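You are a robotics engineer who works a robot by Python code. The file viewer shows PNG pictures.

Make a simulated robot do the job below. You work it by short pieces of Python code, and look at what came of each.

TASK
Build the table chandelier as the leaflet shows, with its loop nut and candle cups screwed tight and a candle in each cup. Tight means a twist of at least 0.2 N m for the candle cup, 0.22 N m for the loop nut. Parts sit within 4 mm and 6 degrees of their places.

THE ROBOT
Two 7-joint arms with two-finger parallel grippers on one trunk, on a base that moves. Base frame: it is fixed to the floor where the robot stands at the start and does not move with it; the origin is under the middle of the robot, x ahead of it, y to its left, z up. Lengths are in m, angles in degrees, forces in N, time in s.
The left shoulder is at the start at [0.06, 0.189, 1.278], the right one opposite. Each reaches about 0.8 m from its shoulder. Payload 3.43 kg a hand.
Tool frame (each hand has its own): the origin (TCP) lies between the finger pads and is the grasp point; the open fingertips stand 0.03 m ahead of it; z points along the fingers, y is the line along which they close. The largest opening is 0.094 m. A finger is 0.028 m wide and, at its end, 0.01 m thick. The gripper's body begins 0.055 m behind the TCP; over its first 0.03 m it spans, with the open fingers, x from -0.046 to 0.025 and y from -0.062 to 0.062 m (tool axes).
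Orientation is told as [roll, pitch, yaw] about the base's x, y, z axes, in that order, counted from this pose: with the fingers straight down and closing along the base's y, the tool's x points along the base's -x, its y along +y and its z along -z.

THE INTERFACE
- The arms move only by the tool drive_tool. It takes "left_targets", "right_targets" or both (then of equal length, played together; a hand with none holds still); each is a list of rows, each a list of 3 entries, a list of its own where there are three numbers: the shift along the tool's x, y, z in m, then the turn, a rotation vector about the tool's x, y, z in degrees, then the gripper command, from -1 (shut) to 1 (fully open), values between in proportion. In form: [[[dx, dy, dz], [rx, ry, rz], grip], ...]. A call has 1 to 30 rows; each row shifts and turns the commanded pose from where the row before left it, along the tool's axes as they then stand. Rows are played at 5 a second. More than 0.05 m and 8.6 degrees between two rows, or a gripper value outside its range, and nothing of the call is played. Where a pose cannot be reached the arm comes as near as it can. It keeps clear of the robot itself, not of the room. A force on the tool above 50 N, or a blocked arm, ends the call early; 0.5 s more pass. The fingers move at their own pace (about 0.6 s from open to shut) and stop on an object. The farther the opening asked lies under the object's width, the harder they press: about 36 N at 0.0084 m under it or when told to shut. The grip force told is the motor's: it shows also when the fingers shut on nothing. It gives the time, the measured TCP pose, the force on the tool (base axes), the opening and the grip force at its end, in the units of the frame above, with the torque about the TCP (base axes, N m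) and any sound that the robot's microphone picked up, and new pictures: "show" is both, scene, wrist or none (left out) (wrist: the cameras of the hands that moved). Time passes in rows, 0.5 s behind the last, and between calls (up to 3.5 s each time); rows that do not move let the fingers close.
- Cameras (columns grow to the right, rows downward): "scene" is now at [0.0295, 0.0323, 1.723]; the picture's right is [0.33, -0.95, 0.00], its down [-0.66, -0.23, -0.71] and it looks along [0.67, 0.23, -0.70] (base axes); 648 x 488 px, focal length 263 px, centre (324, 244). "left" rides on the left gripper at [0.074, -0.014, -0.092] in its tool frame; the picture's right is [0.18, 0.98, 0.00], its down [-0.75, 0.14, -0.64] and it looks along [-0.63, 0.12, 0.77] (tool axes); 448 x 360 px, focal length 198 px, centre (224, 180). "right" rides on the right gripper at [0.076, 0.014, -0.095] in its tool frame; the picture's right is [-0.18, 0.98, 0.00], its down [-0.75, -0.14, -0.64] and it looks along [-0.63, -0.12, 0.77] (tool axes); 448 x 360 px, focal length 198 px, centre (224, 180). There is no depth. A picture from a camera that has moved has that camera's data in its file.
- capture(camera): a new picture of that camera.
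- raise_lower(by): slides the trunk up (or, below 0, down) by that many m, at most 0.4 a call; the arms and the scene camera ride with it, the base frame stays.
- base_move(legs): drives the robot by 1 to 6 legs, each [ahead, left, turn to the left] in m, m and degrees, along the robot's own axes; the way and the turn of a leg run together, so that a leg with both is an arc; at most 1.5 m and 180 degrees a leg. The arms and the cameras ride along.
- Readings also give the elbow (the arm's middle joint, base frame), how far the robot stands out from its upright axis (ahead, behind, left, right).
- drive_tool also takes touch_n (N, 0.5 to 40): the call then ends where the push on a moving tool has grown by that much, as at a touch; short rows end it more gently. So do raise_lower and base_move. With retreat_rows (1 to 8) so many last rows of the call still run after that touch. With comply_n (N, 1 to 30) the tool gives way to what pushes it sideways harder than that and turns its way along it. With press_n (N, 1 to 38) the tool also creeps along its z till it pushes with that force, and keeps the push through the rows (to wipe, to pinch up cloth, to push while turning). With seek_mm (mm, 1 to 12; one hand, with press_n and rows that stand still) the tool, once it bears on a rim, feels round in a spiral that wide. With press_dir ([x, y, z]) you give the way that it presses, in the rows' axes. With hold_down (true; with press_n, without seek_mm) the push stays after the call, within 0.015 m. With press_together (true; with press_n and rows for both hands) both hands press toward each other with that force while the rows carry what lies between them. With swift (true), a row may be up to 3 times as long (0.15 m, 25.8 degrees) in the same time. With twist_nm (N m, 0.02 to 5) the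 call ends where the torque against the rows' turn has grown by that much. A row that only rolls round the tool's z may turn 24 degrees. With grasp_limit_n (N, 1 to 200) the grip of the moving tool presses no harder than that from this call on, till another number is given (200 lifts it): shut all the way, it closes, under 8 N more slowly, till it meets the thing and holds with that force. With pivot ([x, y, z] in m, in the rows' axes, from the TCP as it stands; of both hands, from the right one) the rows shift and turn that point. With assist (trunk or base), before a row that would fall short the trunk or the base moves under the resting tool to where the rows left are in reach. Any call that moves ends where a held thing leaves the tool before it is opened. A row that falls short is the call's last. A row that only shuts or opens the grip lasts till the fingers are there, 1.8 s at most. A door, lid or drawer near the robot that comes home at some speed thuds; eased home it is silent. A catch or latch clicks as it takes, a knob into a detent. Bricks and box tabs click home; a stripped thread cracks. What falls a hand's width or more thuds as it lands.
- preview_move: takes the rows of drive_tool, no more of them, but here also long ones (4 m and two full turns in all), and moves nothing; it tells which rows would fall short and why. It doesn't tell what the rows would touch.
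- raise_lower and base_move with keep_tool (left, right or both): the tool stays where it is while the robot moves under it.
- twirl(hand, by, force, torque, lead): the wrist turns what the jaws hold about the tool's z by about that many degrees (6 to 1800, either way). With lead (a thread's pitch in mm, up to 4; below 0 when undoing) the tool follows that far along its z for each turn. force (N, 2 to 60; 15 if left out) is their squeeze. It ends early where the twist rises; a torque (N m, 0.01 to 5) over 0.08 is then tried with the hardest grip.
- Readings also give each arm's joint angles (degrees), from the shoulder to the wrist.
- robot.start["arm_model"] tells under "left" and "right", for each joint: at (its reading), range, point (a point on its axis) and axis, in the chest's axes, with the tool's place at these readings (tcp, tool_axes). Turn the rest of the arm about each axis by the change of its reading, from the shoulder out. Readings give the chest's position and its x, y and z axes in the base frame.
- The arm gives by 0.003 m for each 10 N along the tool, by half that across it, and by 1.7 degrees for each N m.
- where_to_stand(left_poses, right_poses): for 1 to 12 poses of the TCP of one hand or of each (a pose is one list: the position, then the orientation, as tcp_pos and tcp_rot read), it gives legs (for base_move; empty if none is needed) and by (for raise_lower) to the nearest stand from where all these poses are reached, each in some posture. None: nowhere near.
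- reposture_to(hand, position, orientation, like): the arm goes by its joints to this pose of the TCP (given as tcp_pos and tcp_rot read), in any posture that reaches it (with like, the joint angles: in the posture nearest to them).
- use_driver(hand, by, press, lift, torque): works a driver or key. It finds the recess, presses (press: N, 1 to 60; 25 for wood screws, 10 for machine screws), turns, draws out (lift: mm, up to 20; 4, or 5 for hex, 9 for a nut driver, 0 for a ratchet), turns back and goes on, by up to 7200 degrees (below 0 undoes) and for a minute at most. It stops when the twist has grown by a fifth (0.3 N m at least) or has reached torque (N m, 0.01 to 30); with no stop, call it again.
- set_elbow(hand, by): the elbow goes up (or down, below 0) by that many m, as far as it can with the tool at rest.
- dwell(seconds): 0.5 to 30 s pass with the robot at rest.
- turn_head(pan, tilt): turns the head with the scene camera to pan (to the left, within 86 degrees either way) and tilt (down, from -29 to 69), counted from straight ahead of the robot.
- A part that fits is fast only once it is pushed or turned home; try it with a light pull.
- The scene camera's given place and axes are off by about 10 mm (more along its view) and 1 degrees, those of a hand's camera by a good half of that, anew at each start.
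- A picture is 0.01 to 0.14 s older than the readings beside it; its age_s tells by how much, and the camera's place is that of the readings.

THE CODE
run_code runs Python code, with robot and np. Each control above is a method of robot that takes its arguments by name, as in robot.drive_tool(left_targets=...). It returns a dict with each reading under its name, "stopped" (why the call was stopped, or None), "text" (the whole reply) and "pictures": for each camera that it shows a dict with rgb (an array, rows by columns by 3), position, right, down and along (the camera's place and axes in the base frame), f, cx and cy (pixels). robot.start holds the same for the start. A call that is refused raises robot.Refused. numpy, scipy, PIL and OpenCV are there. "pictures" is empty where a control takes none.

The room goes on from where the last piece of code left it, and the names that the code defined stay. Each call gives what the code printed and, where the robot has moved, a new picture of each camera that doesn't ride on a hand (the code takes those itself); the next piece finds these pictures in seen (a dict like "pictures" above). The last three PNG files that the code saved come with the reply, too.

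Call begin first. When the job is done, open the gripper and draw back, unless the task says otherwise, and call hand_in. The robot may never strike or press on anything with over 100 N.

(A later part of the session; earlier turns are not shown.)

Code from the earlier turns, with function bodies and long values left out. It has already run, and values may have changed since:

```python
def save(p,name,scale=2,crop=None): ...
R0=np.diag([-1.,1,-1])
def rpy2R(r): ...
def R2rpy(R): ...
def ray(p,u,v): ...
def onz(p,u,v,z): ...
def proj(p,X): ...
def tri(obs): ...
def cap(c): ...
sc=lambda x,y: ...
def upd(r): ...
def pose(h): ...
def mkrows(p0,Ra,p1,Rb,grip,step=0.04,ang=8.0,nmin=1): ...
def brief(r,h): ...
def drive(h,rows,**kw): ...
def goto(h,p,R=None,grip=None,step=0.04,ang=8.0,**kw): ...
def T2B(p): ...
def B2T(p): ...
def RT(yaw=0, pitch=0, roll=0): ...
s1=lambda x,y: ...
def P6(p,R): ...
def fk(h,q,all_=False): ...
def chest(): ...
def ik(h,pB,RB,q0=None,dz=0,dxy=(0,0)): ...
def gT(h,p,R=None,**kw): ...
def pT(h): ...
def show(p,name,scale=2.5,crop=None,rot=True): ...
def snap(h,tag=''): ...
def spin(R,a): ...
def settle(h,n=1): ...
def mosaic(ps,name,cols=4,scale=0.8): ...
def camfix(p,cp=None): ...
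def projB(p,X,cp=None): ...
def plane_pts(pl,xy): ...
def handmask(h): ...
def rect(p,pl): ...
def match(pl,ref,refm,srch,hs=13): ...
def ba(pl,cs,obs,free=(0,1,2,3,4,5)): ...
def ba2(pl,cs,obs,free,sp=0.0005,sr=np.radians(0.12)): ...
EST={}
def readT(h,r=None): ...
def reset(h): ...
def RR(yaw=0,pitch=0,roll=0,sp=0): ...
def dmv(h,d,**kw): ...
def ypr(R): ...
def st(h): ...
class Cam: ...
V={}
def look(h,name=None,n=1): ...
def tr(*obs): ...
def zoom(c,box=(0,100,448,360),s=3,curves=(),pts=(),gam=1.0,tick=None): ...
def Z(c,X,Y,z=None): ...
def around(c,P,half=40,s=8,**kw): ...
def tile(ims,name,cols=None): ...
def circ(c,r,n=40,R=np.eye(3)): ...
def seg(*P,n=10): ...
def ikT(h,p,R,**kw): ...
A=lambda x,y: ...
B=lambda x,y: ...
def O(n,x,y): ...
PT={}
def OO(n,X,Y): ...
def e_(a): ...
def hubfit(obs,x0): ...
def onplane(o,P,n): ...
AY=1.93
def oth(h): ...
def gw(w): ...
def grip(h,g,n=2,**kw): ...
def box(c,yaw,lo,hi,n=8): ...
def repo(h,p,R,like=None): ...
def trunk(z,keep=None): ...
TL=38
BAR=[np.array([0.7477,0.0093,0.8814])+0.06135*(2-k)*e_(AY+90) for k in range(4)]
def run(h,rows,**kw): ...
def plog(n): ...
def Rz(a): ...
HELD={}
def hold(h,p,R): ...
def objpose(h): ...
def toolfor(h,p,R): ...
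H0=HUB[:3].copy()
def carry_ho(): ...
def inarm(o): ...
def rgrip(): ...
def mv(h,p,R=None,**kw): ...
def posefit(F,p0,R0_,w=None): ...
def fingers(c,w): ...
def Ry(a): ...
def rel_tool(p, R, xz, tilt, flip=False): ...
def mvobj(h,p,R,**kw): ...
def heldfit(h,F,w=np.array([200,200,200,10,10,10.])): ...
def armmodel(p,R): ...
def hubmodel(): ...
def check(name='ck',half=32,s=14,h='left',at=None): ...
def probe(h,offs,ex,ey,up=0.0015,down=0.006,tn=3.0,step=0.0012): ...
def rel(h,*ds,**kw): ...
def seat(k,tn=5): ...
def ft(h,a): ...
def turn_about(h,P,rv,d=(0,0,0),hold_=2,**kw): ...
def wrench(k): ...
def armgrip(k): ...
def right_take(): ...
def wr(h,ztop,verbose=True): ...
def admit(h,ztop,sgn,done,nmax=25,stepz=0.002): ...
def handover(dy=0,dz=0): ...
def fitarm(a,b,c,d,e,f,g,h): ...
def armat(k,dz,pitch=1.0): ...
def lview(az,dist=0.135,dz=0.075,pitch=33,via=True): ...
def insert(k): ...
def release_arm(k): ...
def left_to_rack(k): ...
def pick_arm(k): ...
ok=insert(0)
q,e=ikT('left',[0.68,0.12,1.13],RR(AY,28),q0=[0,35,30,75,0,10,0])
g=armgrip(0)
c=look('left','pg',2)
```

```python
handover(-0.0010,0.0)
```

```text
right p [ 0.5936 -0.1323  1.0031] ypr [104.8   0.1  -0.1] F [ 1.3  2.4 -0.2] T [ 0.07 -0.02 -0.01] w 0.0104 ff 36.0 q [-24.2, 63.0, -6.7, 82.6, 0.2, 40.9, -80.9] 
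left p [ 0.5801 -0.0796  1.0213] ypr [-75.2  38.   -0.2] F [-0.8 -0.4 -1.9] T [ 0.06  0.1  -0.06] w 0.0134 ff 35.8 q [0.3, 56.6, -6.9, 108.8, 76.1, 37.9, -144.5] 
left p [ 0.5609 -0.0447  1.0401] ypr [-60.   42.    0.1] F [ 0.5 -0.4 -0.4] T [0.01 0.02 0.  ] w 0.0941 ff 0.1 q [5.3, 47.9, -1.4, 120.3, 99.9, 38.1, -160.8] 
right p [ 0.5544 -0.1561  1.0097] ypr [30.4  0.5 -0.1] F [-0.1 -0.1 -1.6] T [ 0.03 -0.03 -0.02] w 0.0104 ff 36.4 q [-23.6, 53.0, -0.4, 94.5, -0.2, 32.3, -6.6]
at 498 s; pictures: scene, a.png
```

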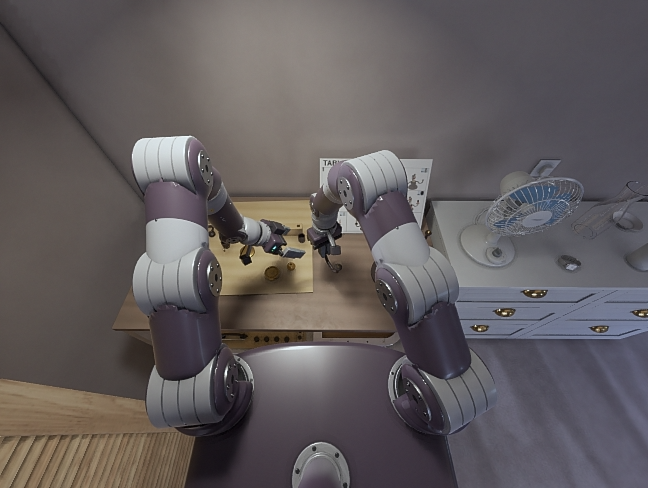

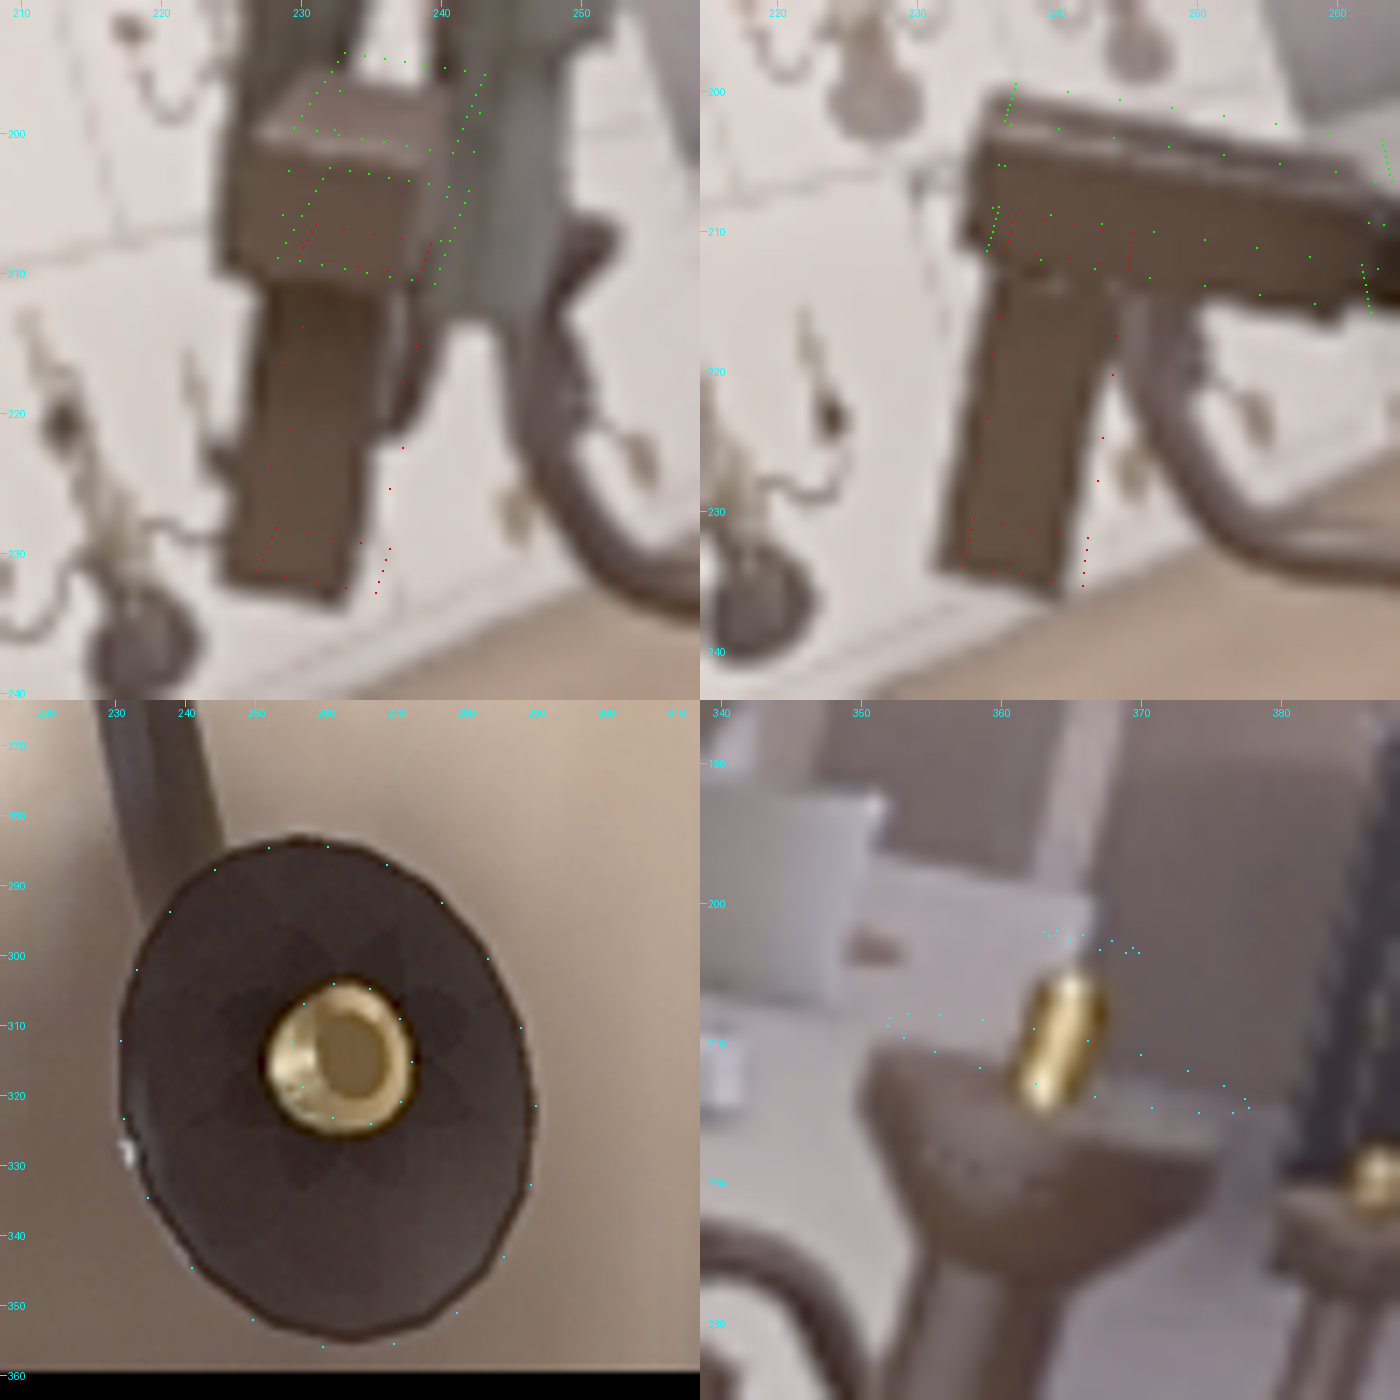

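```python
HELD['right']=(np.array([-0.0538,0.0001,0.0098]),RR(-179.6,-0.8,-0.3).T)
r=mv('left',[0.58,0.08,1.07],RR(-60,30))
r=mvobj('right',[0.56,-0.24,1.05],Rz(-160),step=0.025)
r=mvobj('right',[0.53,-0.30,1.04],Rz(128),step=0.025,ang=6);st('right')
p,R=armat(1,0.07);r=mvobj('right',p+0.025*R[:,0],R,step=0.025,ang=6)
p,R=armat(1,0.045);r=mvobj('right',p+0.003*R[:,0],R,step=0.01)
r=mv('left',H0+0.21*e_(80)+[0,0,0.10],RR(-95,33),hold=1);st('left')
r=mvobj('right',*armat(1,0.0305),step=0.006,hold=2,touch_n=3);st('right')
c=check('ck1',22,18)
```

```text
right p [ 0.4961 -0.2584  1.05  ] ypr [-51.6  -1.1  -0.2] F [ 0.5  0.  -2.8] T [-0.04 -0.05 -0.03] w 0.0104 ff 36.2 q [-12.0, 35.0, 6.0, 113.8, 1.9, 25.8, 61.9] 
SHORT left [ 0.0015  0.0005 -0.0038]
left p [ 0.603  -0.2041  1.021 ] ypr [-95.1  32.8   0.1] F [-0.2  0.2 -0.2] T [ 0.01 -0.02  0.04] w 0.0941 ff 0.0 q [-15.8, 64.5, -8.0, 85.2, 50.5, 43.5, -118.5] 
right p [ 0.5203 -0.3534  0.9715] ypr [-51.7  -1.5  -0.5] F [-0.  -0.2 -2.9] T [-0.02 -0.03  0.02] w 0.0104 ff 36.1 q [2.6, 47.2, 9.7, 105.1, 2.6, 19.2, 46.5]
at 512 s; pictures: scene, a.png
```

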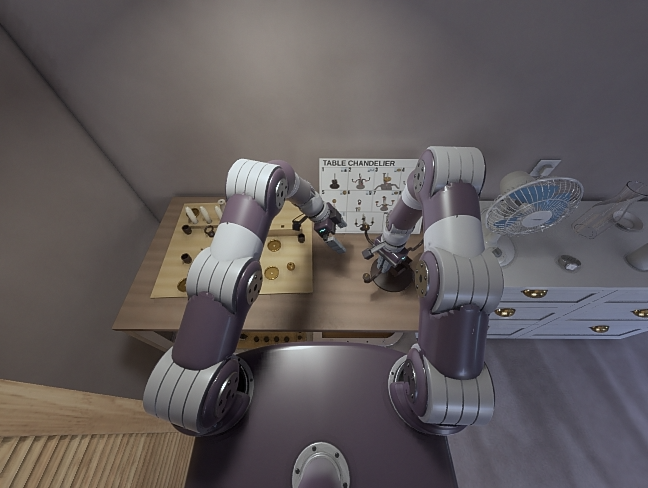

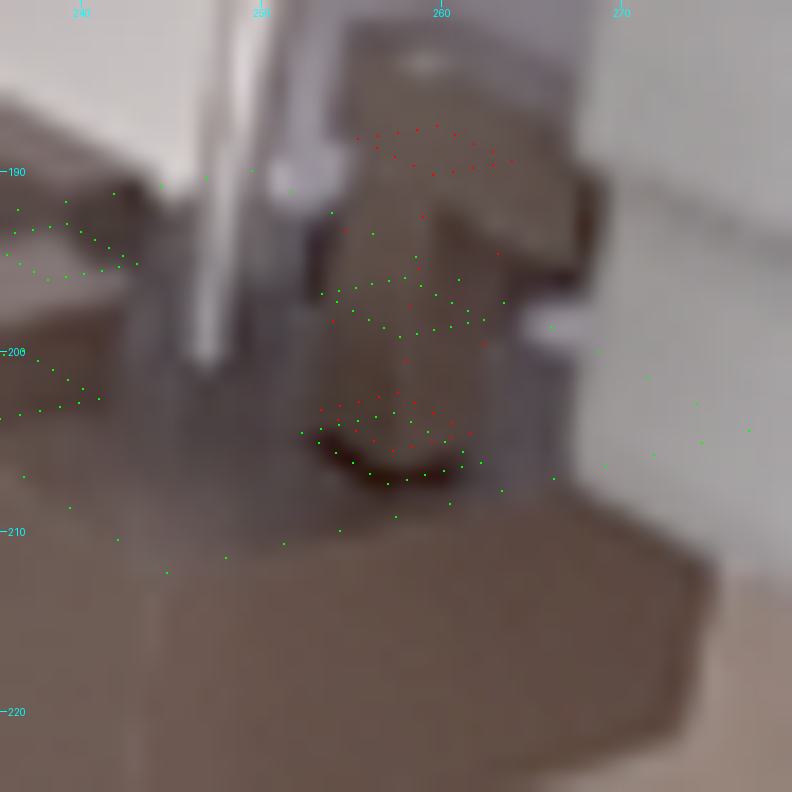

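```python
ok=insert(1);print(ok)
c=check('ck2',25,16,at=H0+0.03*e_(128))
```

```text
F [-2.5 -0.6  0.5] M [-0.06  0.05  0.04] dz 22.4 [128.    0.6   0.1]
None 0.022427918001777347
F [-2.2 -1.1  0.8] M [-0.02 -0.02 -0.01] dz 22.5 [128.1   0.6   0. ]
F [-2.7 -1.5  1.1] M [ 0.02  0.02 -0.04] dz 20.4 [128.1   0.6   0. ]
F [-1.3  0.5  0.6] M [-0.   -0.02  0.01] dz 18.3 [128.    0.7   0.3]
F [-0.7  0.2 -0. ] M [-0.02  0.03  0.01] dz 16.5 [128.    0.7   0.3]
F [-0.7  1.   0.3] M [0.02 0.02 0.05] dz 14.5 [127.9   0.7   0.3]
F [-1.2  0.5  0.6] M [ 0.03 -0.01  0.  ] dz 12.8 [127.9   0.7   0.3]
F [ 0.2 -0.1  0. ] M [-0.01  0.04 -0.02] dz 10.6 [128.    0.7   0.3]
F [ 0.3  0.3 -0.1] M [-0.02  0.    0.01] dz 8.5 [128.    0.7   0.3]
F [-0.8 -0.2  0.3] M [-0.02  0.05  0.01] dz 6.6 [128.    0.6   0.1]
F [ 0.1 -0.4 -0. ] M [-0.01  0.02  0.02] dz 4.3 [128.    0.9   0. ]
F [-0.   0.1  0. ] M [ 0.01  0.03 -0.01] dz 2.3 [128.    0.9   0.1]
F [0.2 0.  1.3] M [-0.02 -0.02  0.03] dz 0.6 [128.1   0.7   0.1]
F [-0.   1.   4.4] M [-0.02 -0.01  0.02] dz -0.9 [127.9   0.5   0.1]
True
at 526 s; pictures: scene, a.png
```

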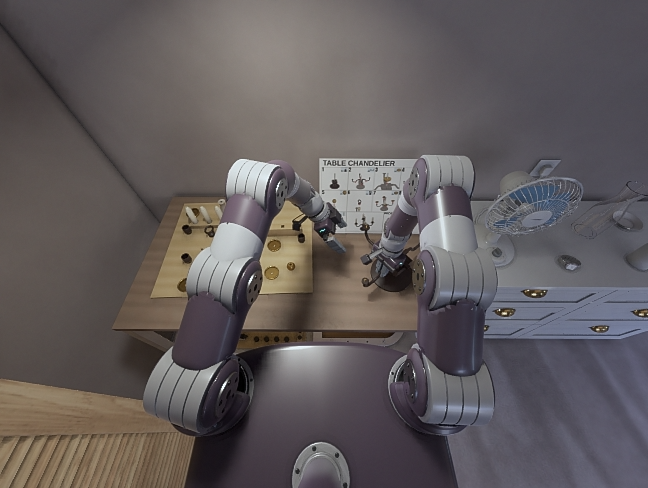

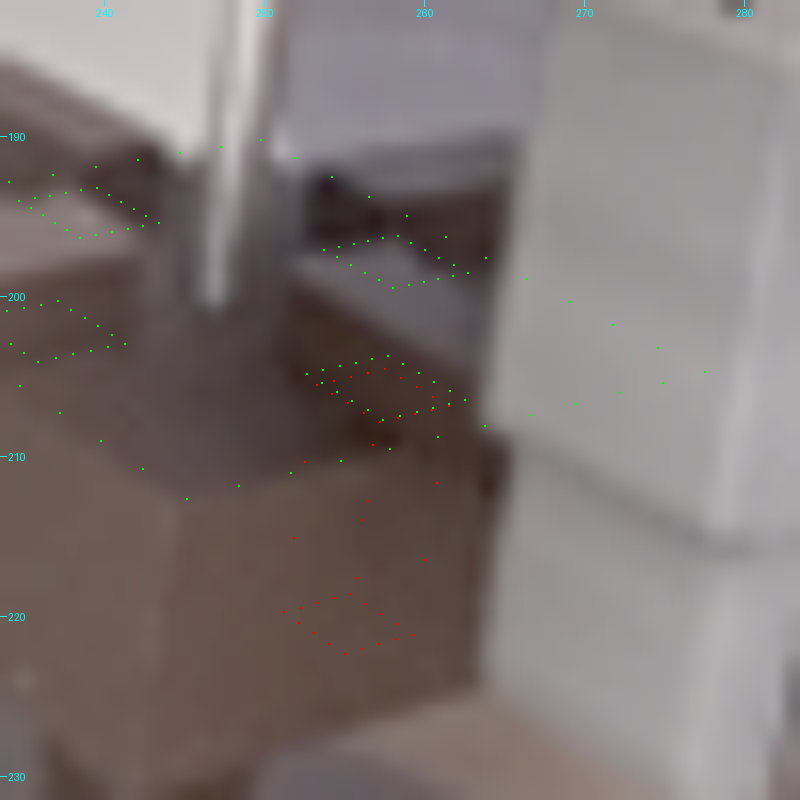

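```python
release_arm(1)
r=mv('right',[0.56,-0.40,1.13],RR(0),grip=1,hold=1)
c=look('right','top',2)
def allarms(): return [np.vstack(sum([armmodel(*armat(k,0,0)) for k in range(4)],[]))]
zoom(c,(60,150,420,360),3.6,gam=0.7,curves=allarms()).save('a.png')
c=look('left','side',2);zoom(c,(120,130,400,300),4.5,gam=0.6,curves=allarms()).save('b.png')
r=mv('left',[0.60,-0.05,1.03],RR(-40,30))
r=mv('left',[0.645,0.10,0.935],RR(0,30),hold=1);st('left')
c=look('left','cv1',3);zoom(c,(60,140,448,360),3.4,gam=0.8).save('c.png')
```

```text
right p [ 0.5136 -0.3466  1.1115] ypr [-51.6  -1.4  -0.5] F [ 0.7 -0.  -0.5] T [ 0.02 -0.01 -0.01] w 0.0354 ff 0.2 q [1.7, 28.2, 4.1, 111.3, 1.4, 37.6, 48.9] 
SHORT left [0.0028 0.0004 0.0042]
left p [0.6478 0.1004 0.9392] ypr [-0.  30.  -0.3] F [ 0.3 -0.1  0.6] T [0.03 0.   0.  ] w 0.0941 ff 0.0 q [8.7, 45.1, 38.4, 74.3, 148.4, 8.9, -156.2]
at 537 s; pictures: scene, a.png, b.png, c.png
```

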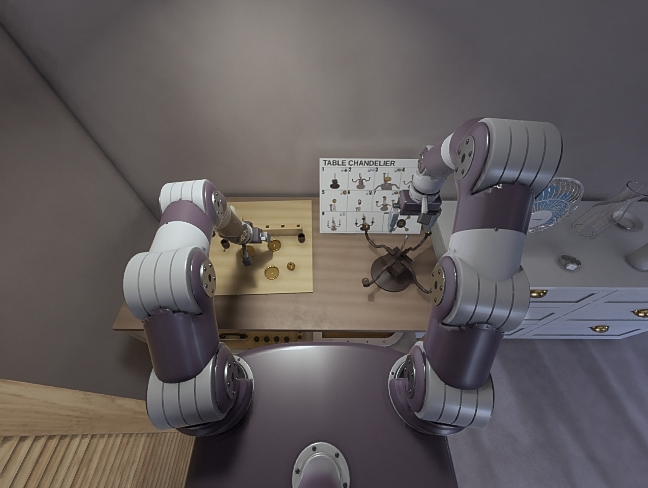

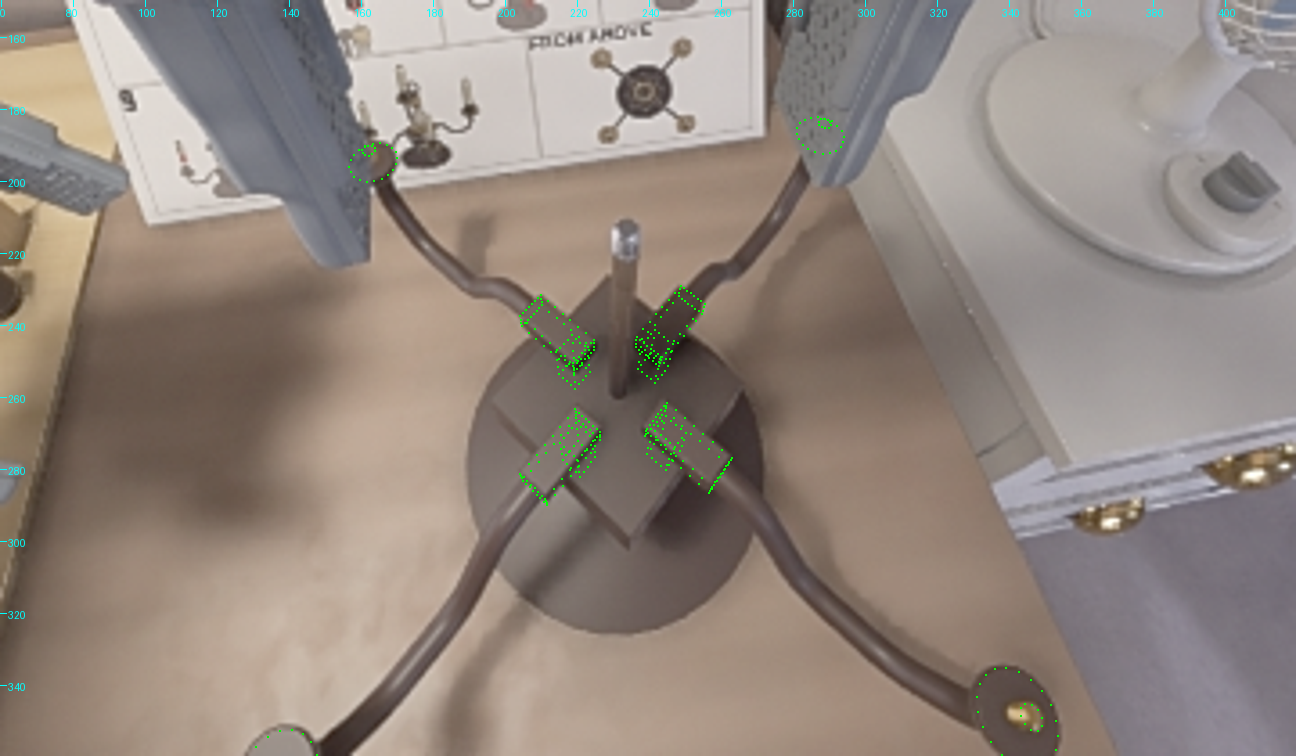

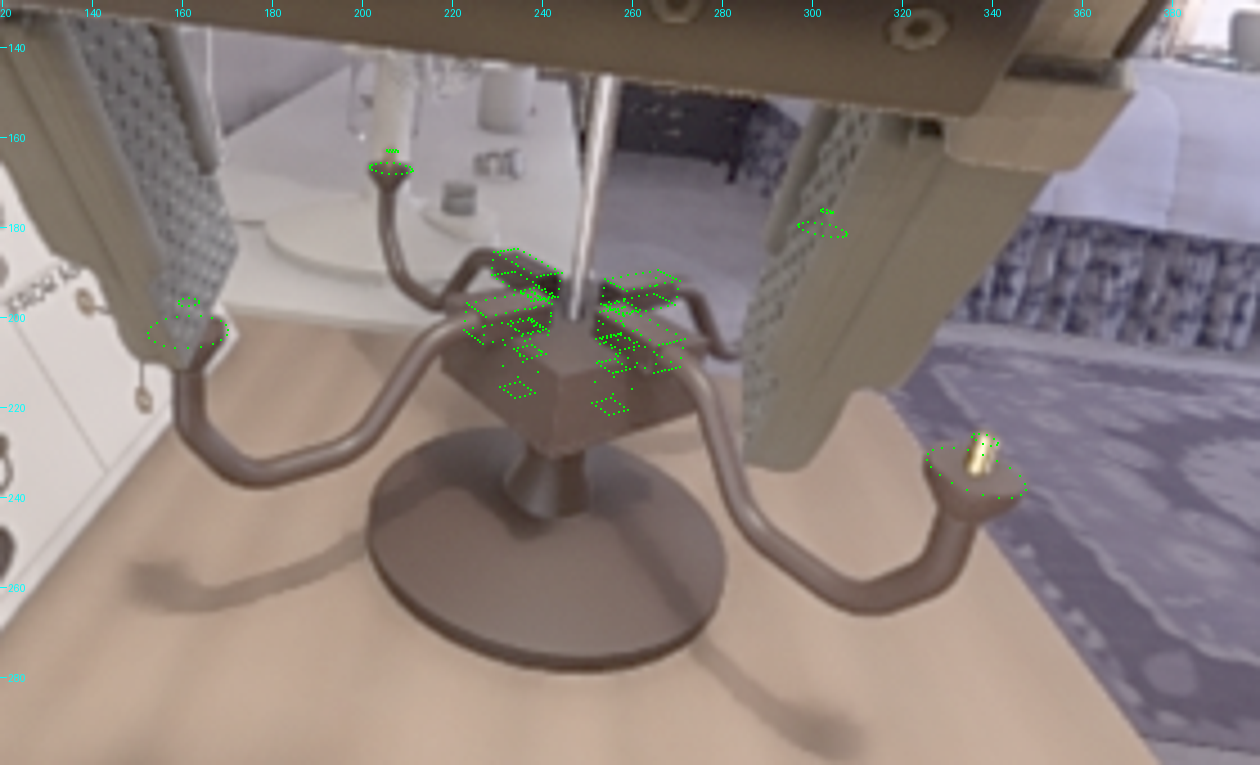

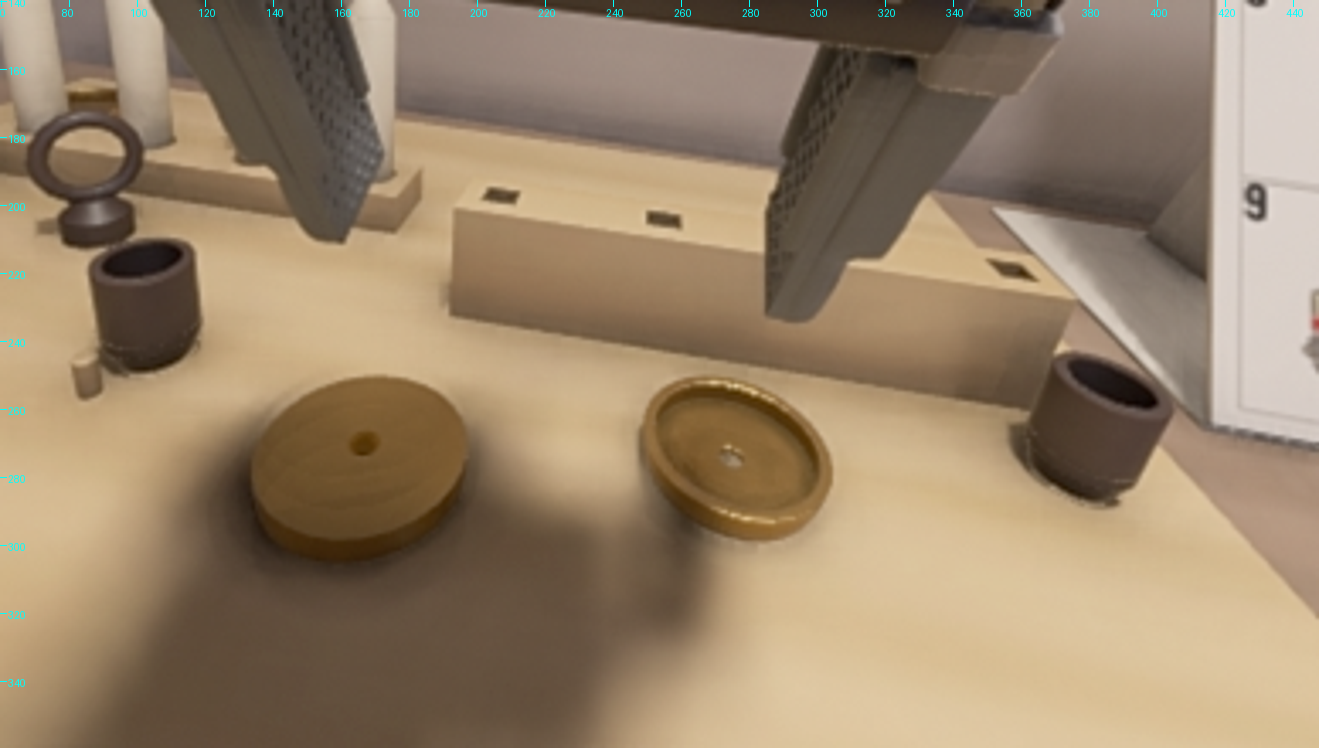

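```python
def cyl(c,r,z0,z1,n=40): return np.vstack([circ([c[0],c[1],z0],r,n),circ([c[0],c[1],z1],r,n)])
c=V['cv1'];zc=(60,140,3.4)
print(tr(Z(c,365,443,zc),O('t1',515,371),O('t2',1055,589)))
print(tr(Z(c,732,458,zc),O('t1',748,362),O('rack2',336,360)))
ZT=0.829
ims=[around(V[n],PT['cover'],40,5,gam=0.7,curves=[cyl(PT['cover'],0.03,ZT,ZT+0.007),circ([*PT['cover'][:2],0.8375],0.0045,12)]) for n in('cv1','t1','t2')]
ims+=[around(V[n],PT['dishB'],40,5,gam=0.7,curves=[cyl(PT['dishB'],0.029,ZT,ZT+0.008),circ([*PT['dishB'][:2],0.831],0.004,12)]) for n in('cv1','t1','rack2')]
ims+=[around(V[n],PT['cup1']-[0,0,0.015],28.5,7,gam=0.6,curves=[cyl(PT['cup1'],0.015,ZT,0.863),circ([*PT['cup1'][:2],0.863],0.011,20)]) for n in('cv1','s2','rack2')]
tile(ims,'a.png',3)
```

```text
(array([0.6603, 0.1477, 0.837 ]), [[-0.8, 1.1], [0.0, -0.2], [0.6, -0.5]])
(array([0.6882, 0.043 , 0.8319]), [[-0.6, -0.2], [-0.2, -0.8], [-1.1, 0.8]])
at 537 s; pictures: a.png
```

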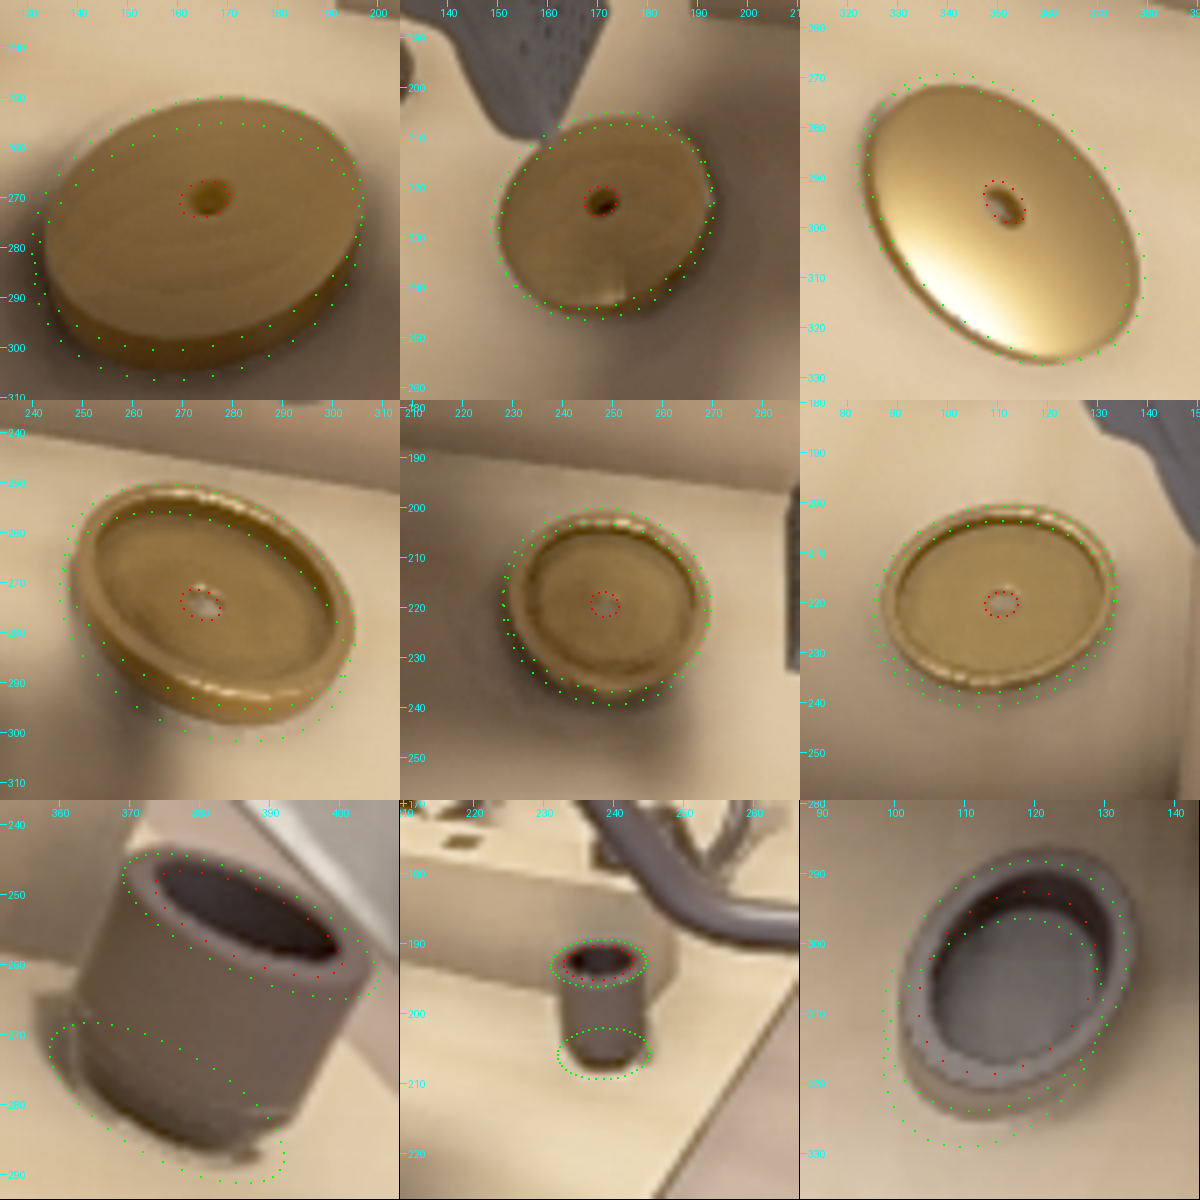

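```python
COV=np.array([0.6603,0.1480,ZT])
def cornergrip(C,yaw,t,dz=0.001,fw=0.0):
    s,c=np.sin(np.radians(t)),np.cos(np.radians(t))
    return np.array([C[0],C[1],C[2]])-(0.031*s-0.014*c+fw)*e_(yaw)+[0,0,0.031*c+0.014*s+dz]
r=mv('left',[0.62,0.12,1.02],RR(0,30))
r=mv('right',[0.46,-0.46,1.17],RR(0))
g=cornergrip(COV,-40,42);Rg=RR(-40,42)
q,e=ikT('left',g+[0,0,0.12],Rg,q0=[15,40,20,85,70,30,-120]);print(q,e)
r=repo('left',g+[0,0,0.12],Rg,q);st('left')
r=mv('left',g+[0,0,0.03],Rg,grip=gw(0.078),hold=2);st('left')
c=look('left','cv2',2)
zoom(c,(140,150,320,300),6,gam=0.7,curves=[cyl(COV,0.0288,ZT,ZT+0.0073),circ([*COV[:2],0.837],0.004,12)]).save('a.png')
```

```text
[  27.   54.   23.   73.   77.   39. -133.] 0.0
left p [0.653  0.1557 0.9824] ypr [-40.1  42.1  -0.2] F [-1.1  0.2 -0.2] T [-0.03  0.01  0.  ] w 0.0941 ff 0.1 q [26.6, 55.0, 20.6, 75.0, 77.7, 39.2, -134.3] 
left p [0.6514 0.1512 0.8906] ypr [-40.   41.7   0.1] F [-0.1  0.5 -0.1] T [-0.05  0.02  0.  ] w 0.0783 ff 0.0 q [26.1, 68.8, 23.0, 63.0, 83.3, 37.8, -140.8]
at 542 s; pictures: scene, a.png
```

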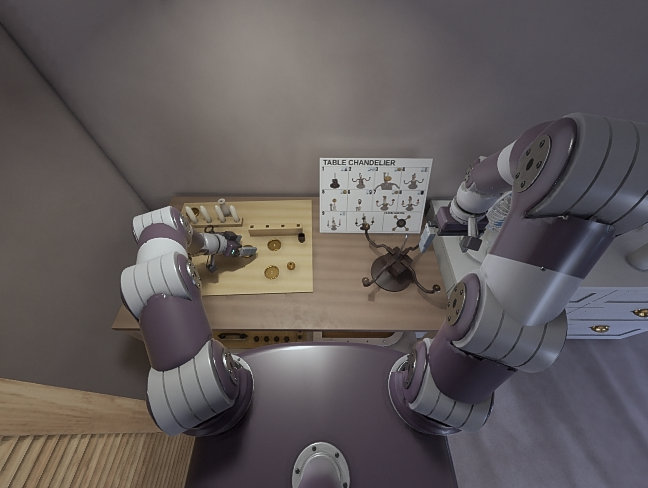

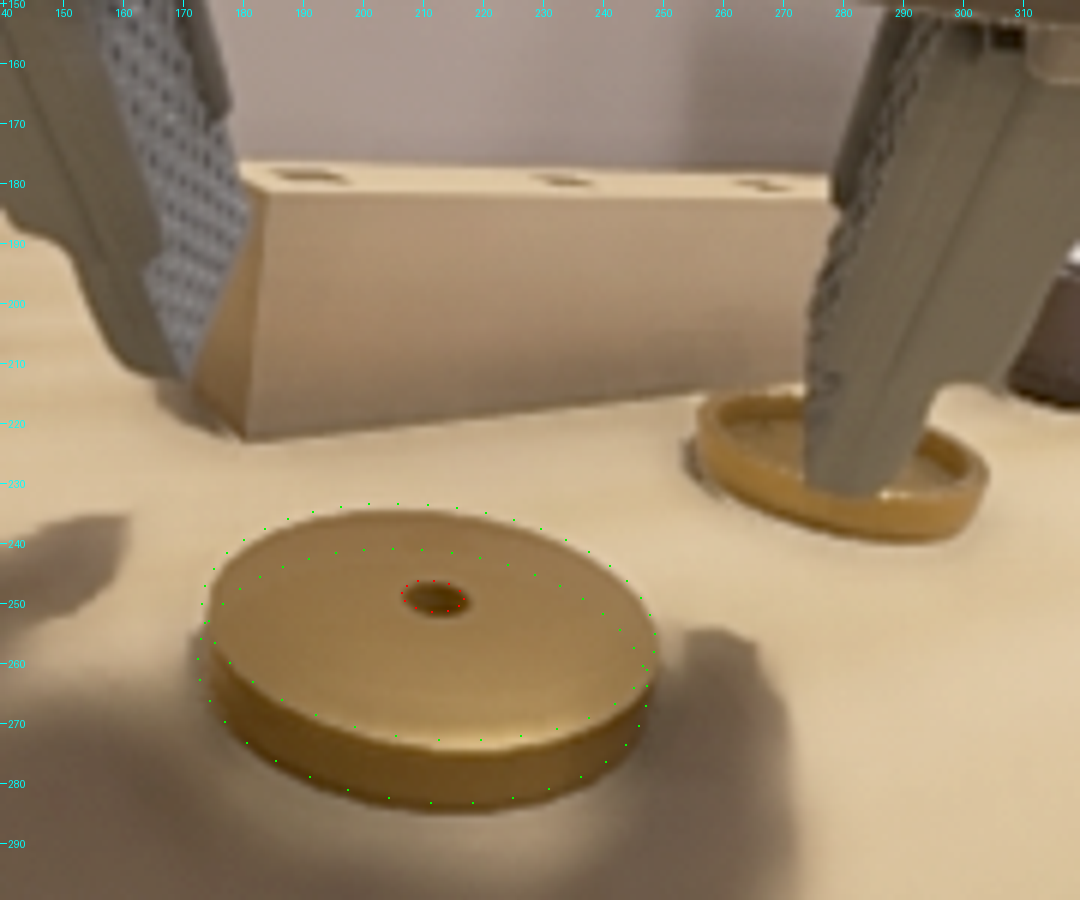

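```python
def touchdown(h,g,Rg,up=0.0007,pre=0.006,maxd=0.014,tn=2.5):
    r=mv(h,g+[0,0,pre],Rg,step=0.01,hold=1);r=mv(h,g+[0,0,pre],Rg,hold=1)
    r=rel(h,*[[0,0,-0.001]]*int(maxd*1000),touch_n=tn);print('touch',bool(r['stopped']),EST[h]['p']-g)
    r=rel(h,[0,0,up],[0,0,0],[0,0,0]);st(h);return r
r=touchdown('left',g+[0,-0.0004,0],Rg,up=0.0004)
c0=look('left','cv3',2)
r=grip('left',gw(0.064));r=grip('left',-1,3);st('left')
c1=look('left','cv4',2)
r=rel('left',*[[0,0,0.004]]*5,[0,0,0],[0,0,0]);st('left')
c2=look('left','cv5',2)
tile([zoom(c,(150,170,300,270),5,gam=0.7) for c in(c0,c1,c2)],'a.png',2)
```

```text
touch True [ 0.0003  0.0015 -0.0028]
left p [0.6527 0.1558 0.8598] ypr [-39.6  42.    0. ] F [ 0.4 -0.   0.8] T [ 0.03 -0.01 -0.02] w 0.0783 ff 0.1 q [26.5, 75.4, 21.8, 57.3, 82.8, 38.0, -140.3] 
left p [0.6524 0.1551 0.8603] ypr [-39.6  41.9  -0.2] F [0.6 0.4 1.9] T [-0.01 -0.04 -0.03] w 0.057 ff 36.6 q [26.4, 75.3, 21.7, 57.3, 82.5, 38.0, -139.8] 
left p [0.6525 0.1551 0.8805] ypr [-39.5  41.7  -0.4] F [-0.2  0.5 -0.5] T [-0.02  0.03 -0.01] w 0.057 ff 36.3 q [26.5, 71.2, 22.7, 60.3, 82.1, 38.1, -139.4]
at 550 s; pictures: scene, a.png
```

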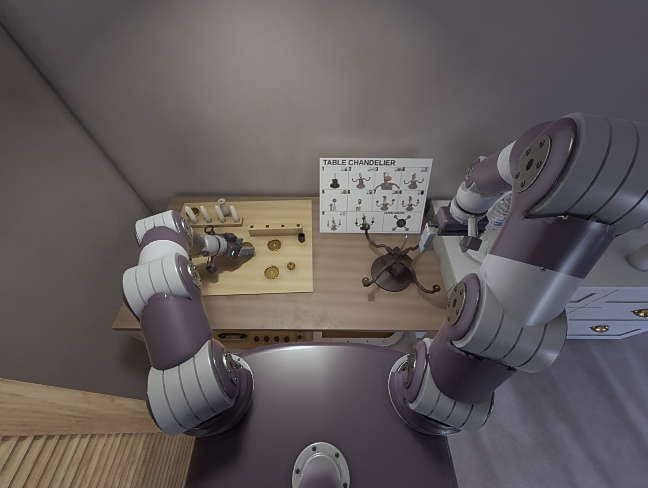

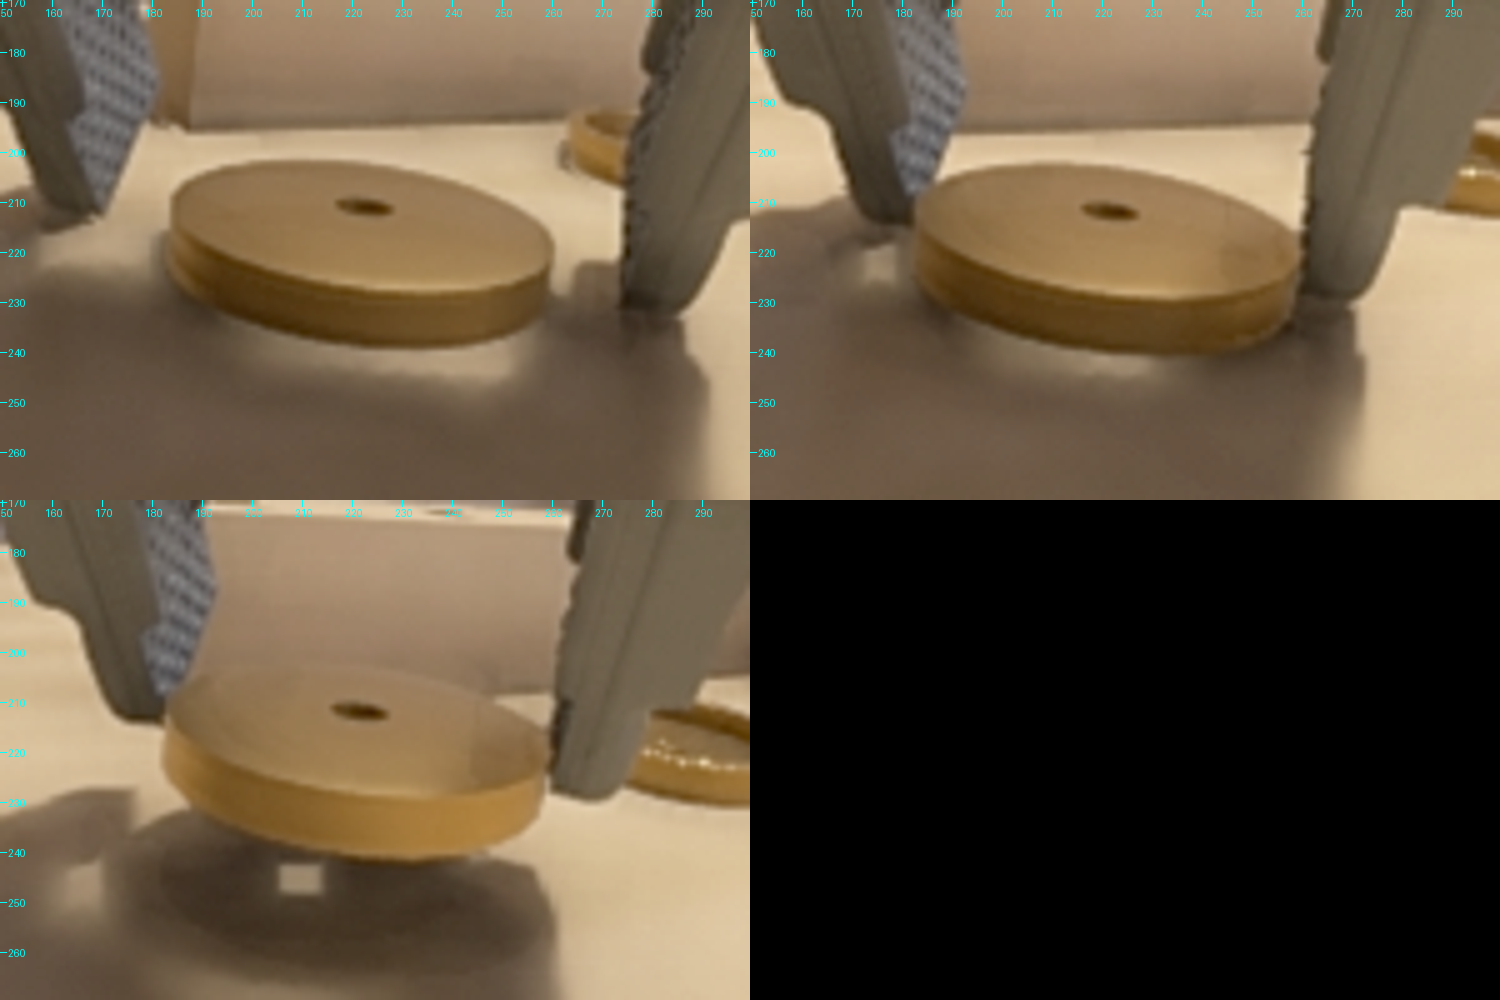

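```python
c=V['cv4'];HELD['left']=(c.R.T@(np.array([0.6603,0.1478,0.828])-c.tcp),c.R.T@Rz(-40))
ROD=np.array([0.5652,-0.4110,1.0577])
def covermodel(p,R): return [p+cyl([0,0],0.0286,0,0.0075)@R.T,p+circ([0,0,0.0085],0.0043,12)@R.T]
def rodmodel(): return [np.vstack([circ(ROD,0.0036,10),seg(ROD,ROD-[0,0,0.13],n=27)])]
r=dmv('left',[0,0,0.10],step=0.025)
r=mvobj('left',[0.60,-0.1,1.08],Rz(-70),step=0.03,ang=5)
r=mvobj('left',ROD+[0,0,0.025],Rz(-80),step=0.03,ang=5);st('left')
P=H0+0.14*e_(225)+[0,0,0.175];print(ikT('right',P,RR(45,28)))
r=mv('right',P+[-0.02,-0.02,0.03],RR(45,20));r=mv('right',P,RR(45,28),hold=1);st('right')
r=mvobj('left',ROD+[0,0,0.006],Rz(-80),step=0.006,hold=2,touch_n=2);st('left')
def both(model,P,half=45,s=8,gam=0.7,h='left',extra=None):
    a=look('left','bl',3);b=look('right','br',3);p,R=objpose(h)
    for c in(a,b):c.hp=(EST[h]['p'].copy(),EST[h]['R'].copy())
    cv=model(p,R)+(rodmodel() if extra is None else extra)
    tile([around(a,P,half,s,gam=gam,curves=cv),around(b,P,half,s,gam=gam,curves=cv)],'a.png')
both(covermodel,ROD,48,8)
```

```text
left p [ 0.5642 -0.3998  1.1164] ypr [-79.8  42.    0.2] F [-0.4  0.2 -1.1] T [-0.04 -0.01 -0.03] w 0.057 ff 36.2 q [-37.2, 47.0, 12.8, 69.9, 60.9, 31.2, -91.2] 
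(array([  42.,   18.,   27.,  105.,   48.,   39., -127.]), 0.0)
right p [ 0.4657 -0.5098  1.0999] ypr [44.8 27.7  0.5] F [ 0.6 -0.5  0.4] T [ 0.01 -0.02  0.03] w 0.0938 ff 0.0 q [42.5, 25.4, 12.6, 113.5, 48.7, 38.1, -129.0] 
left p [ 0.5635 -0.4005  1.0963] ypr [-79.4  42.    0.1] F [-0.1  0.1 -1.2] T [ 0.01 -0.01  0.02] w 0.057 ff 36.5 q [-37.3, 48.3, 14.6, 68.9, 63.9, 29.9, -94.3]
at 562 s; pictures: scene, a.png
```

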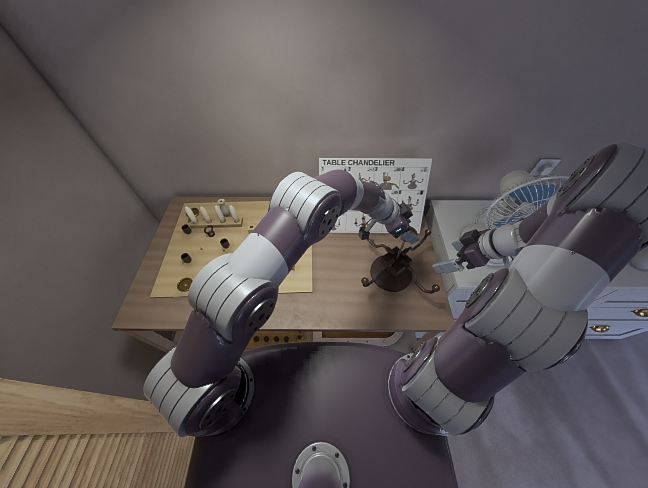

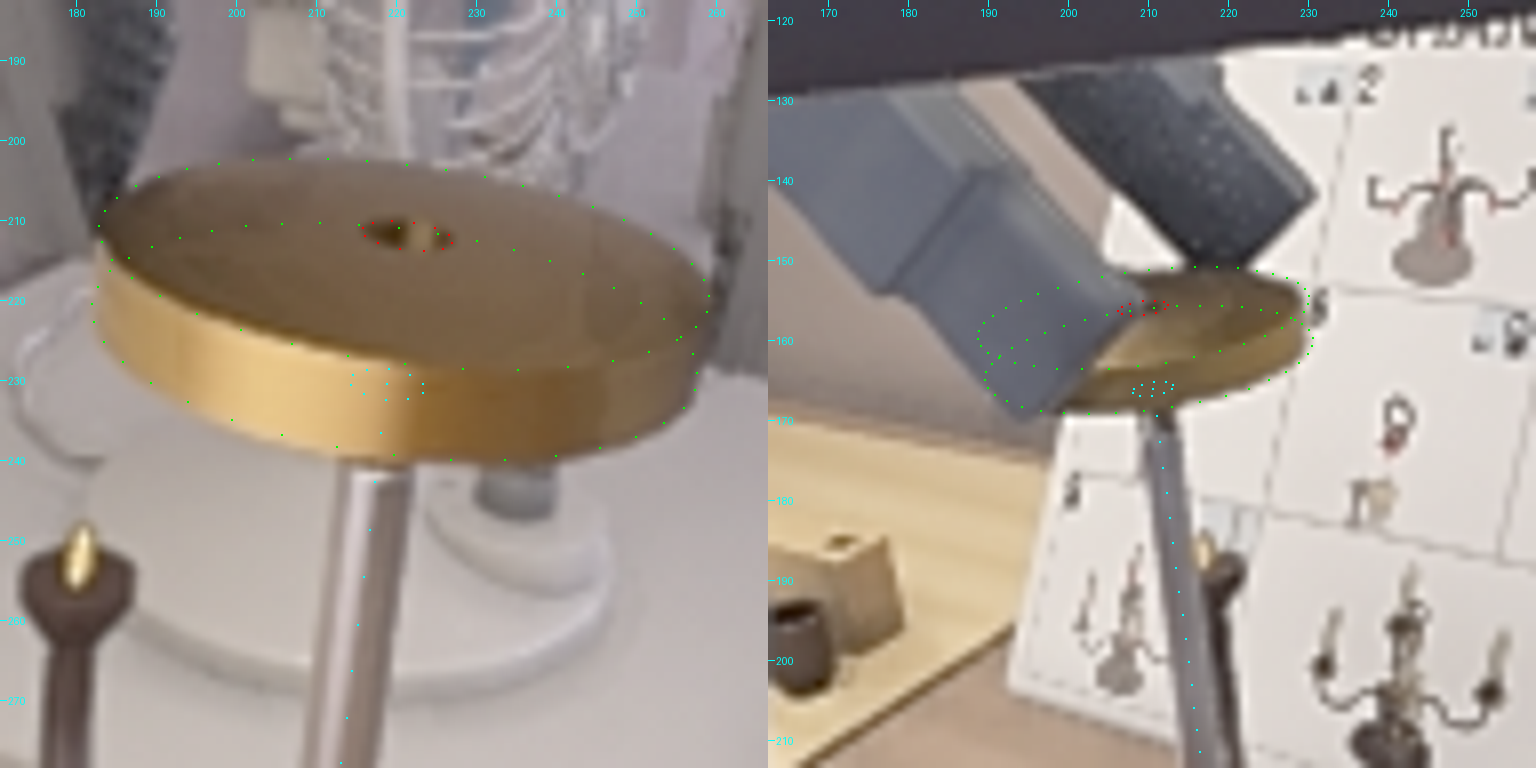

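```python
p,R=objpose('left');print(p-ROD,ypr(R@R0))
d=(ROD-p);d[2]=0;d=d+0.0004*e_(-45);print(d)
r=rel('left',d,[0,0,0])
r=rel('left',*[[0,0,-0.001]]*20,[0,0,0],touch_n=2);st('left');print(objpose('left')[0]-ROD)
both(covermodel,ROD,48,8)
```

```text
[-0.0001 -0.0002  0.0064] [-79.6   0.1   0.2]
[ 0.0004 -0.0001  0.    ]
left p [ 0.5639 -0.401   1.0808] ypr [-79.4  42.    0.1] F [ 0.5  0.1 -0.6] T [0.01 0.03 0.02] w 0.057 ff 36.1 q [-37.4, 49.7, 15.9, 67.6, 66.1, 29.3, -96.7] stopped in row 18 (left hand): the force on the tool changed by as much as was asked; the commanded pose now lies on the row's line, as far along as the tool got
[ 0.0003 -0.0007 -0.0092]
at 567 s; pictures: scene, a.png
```

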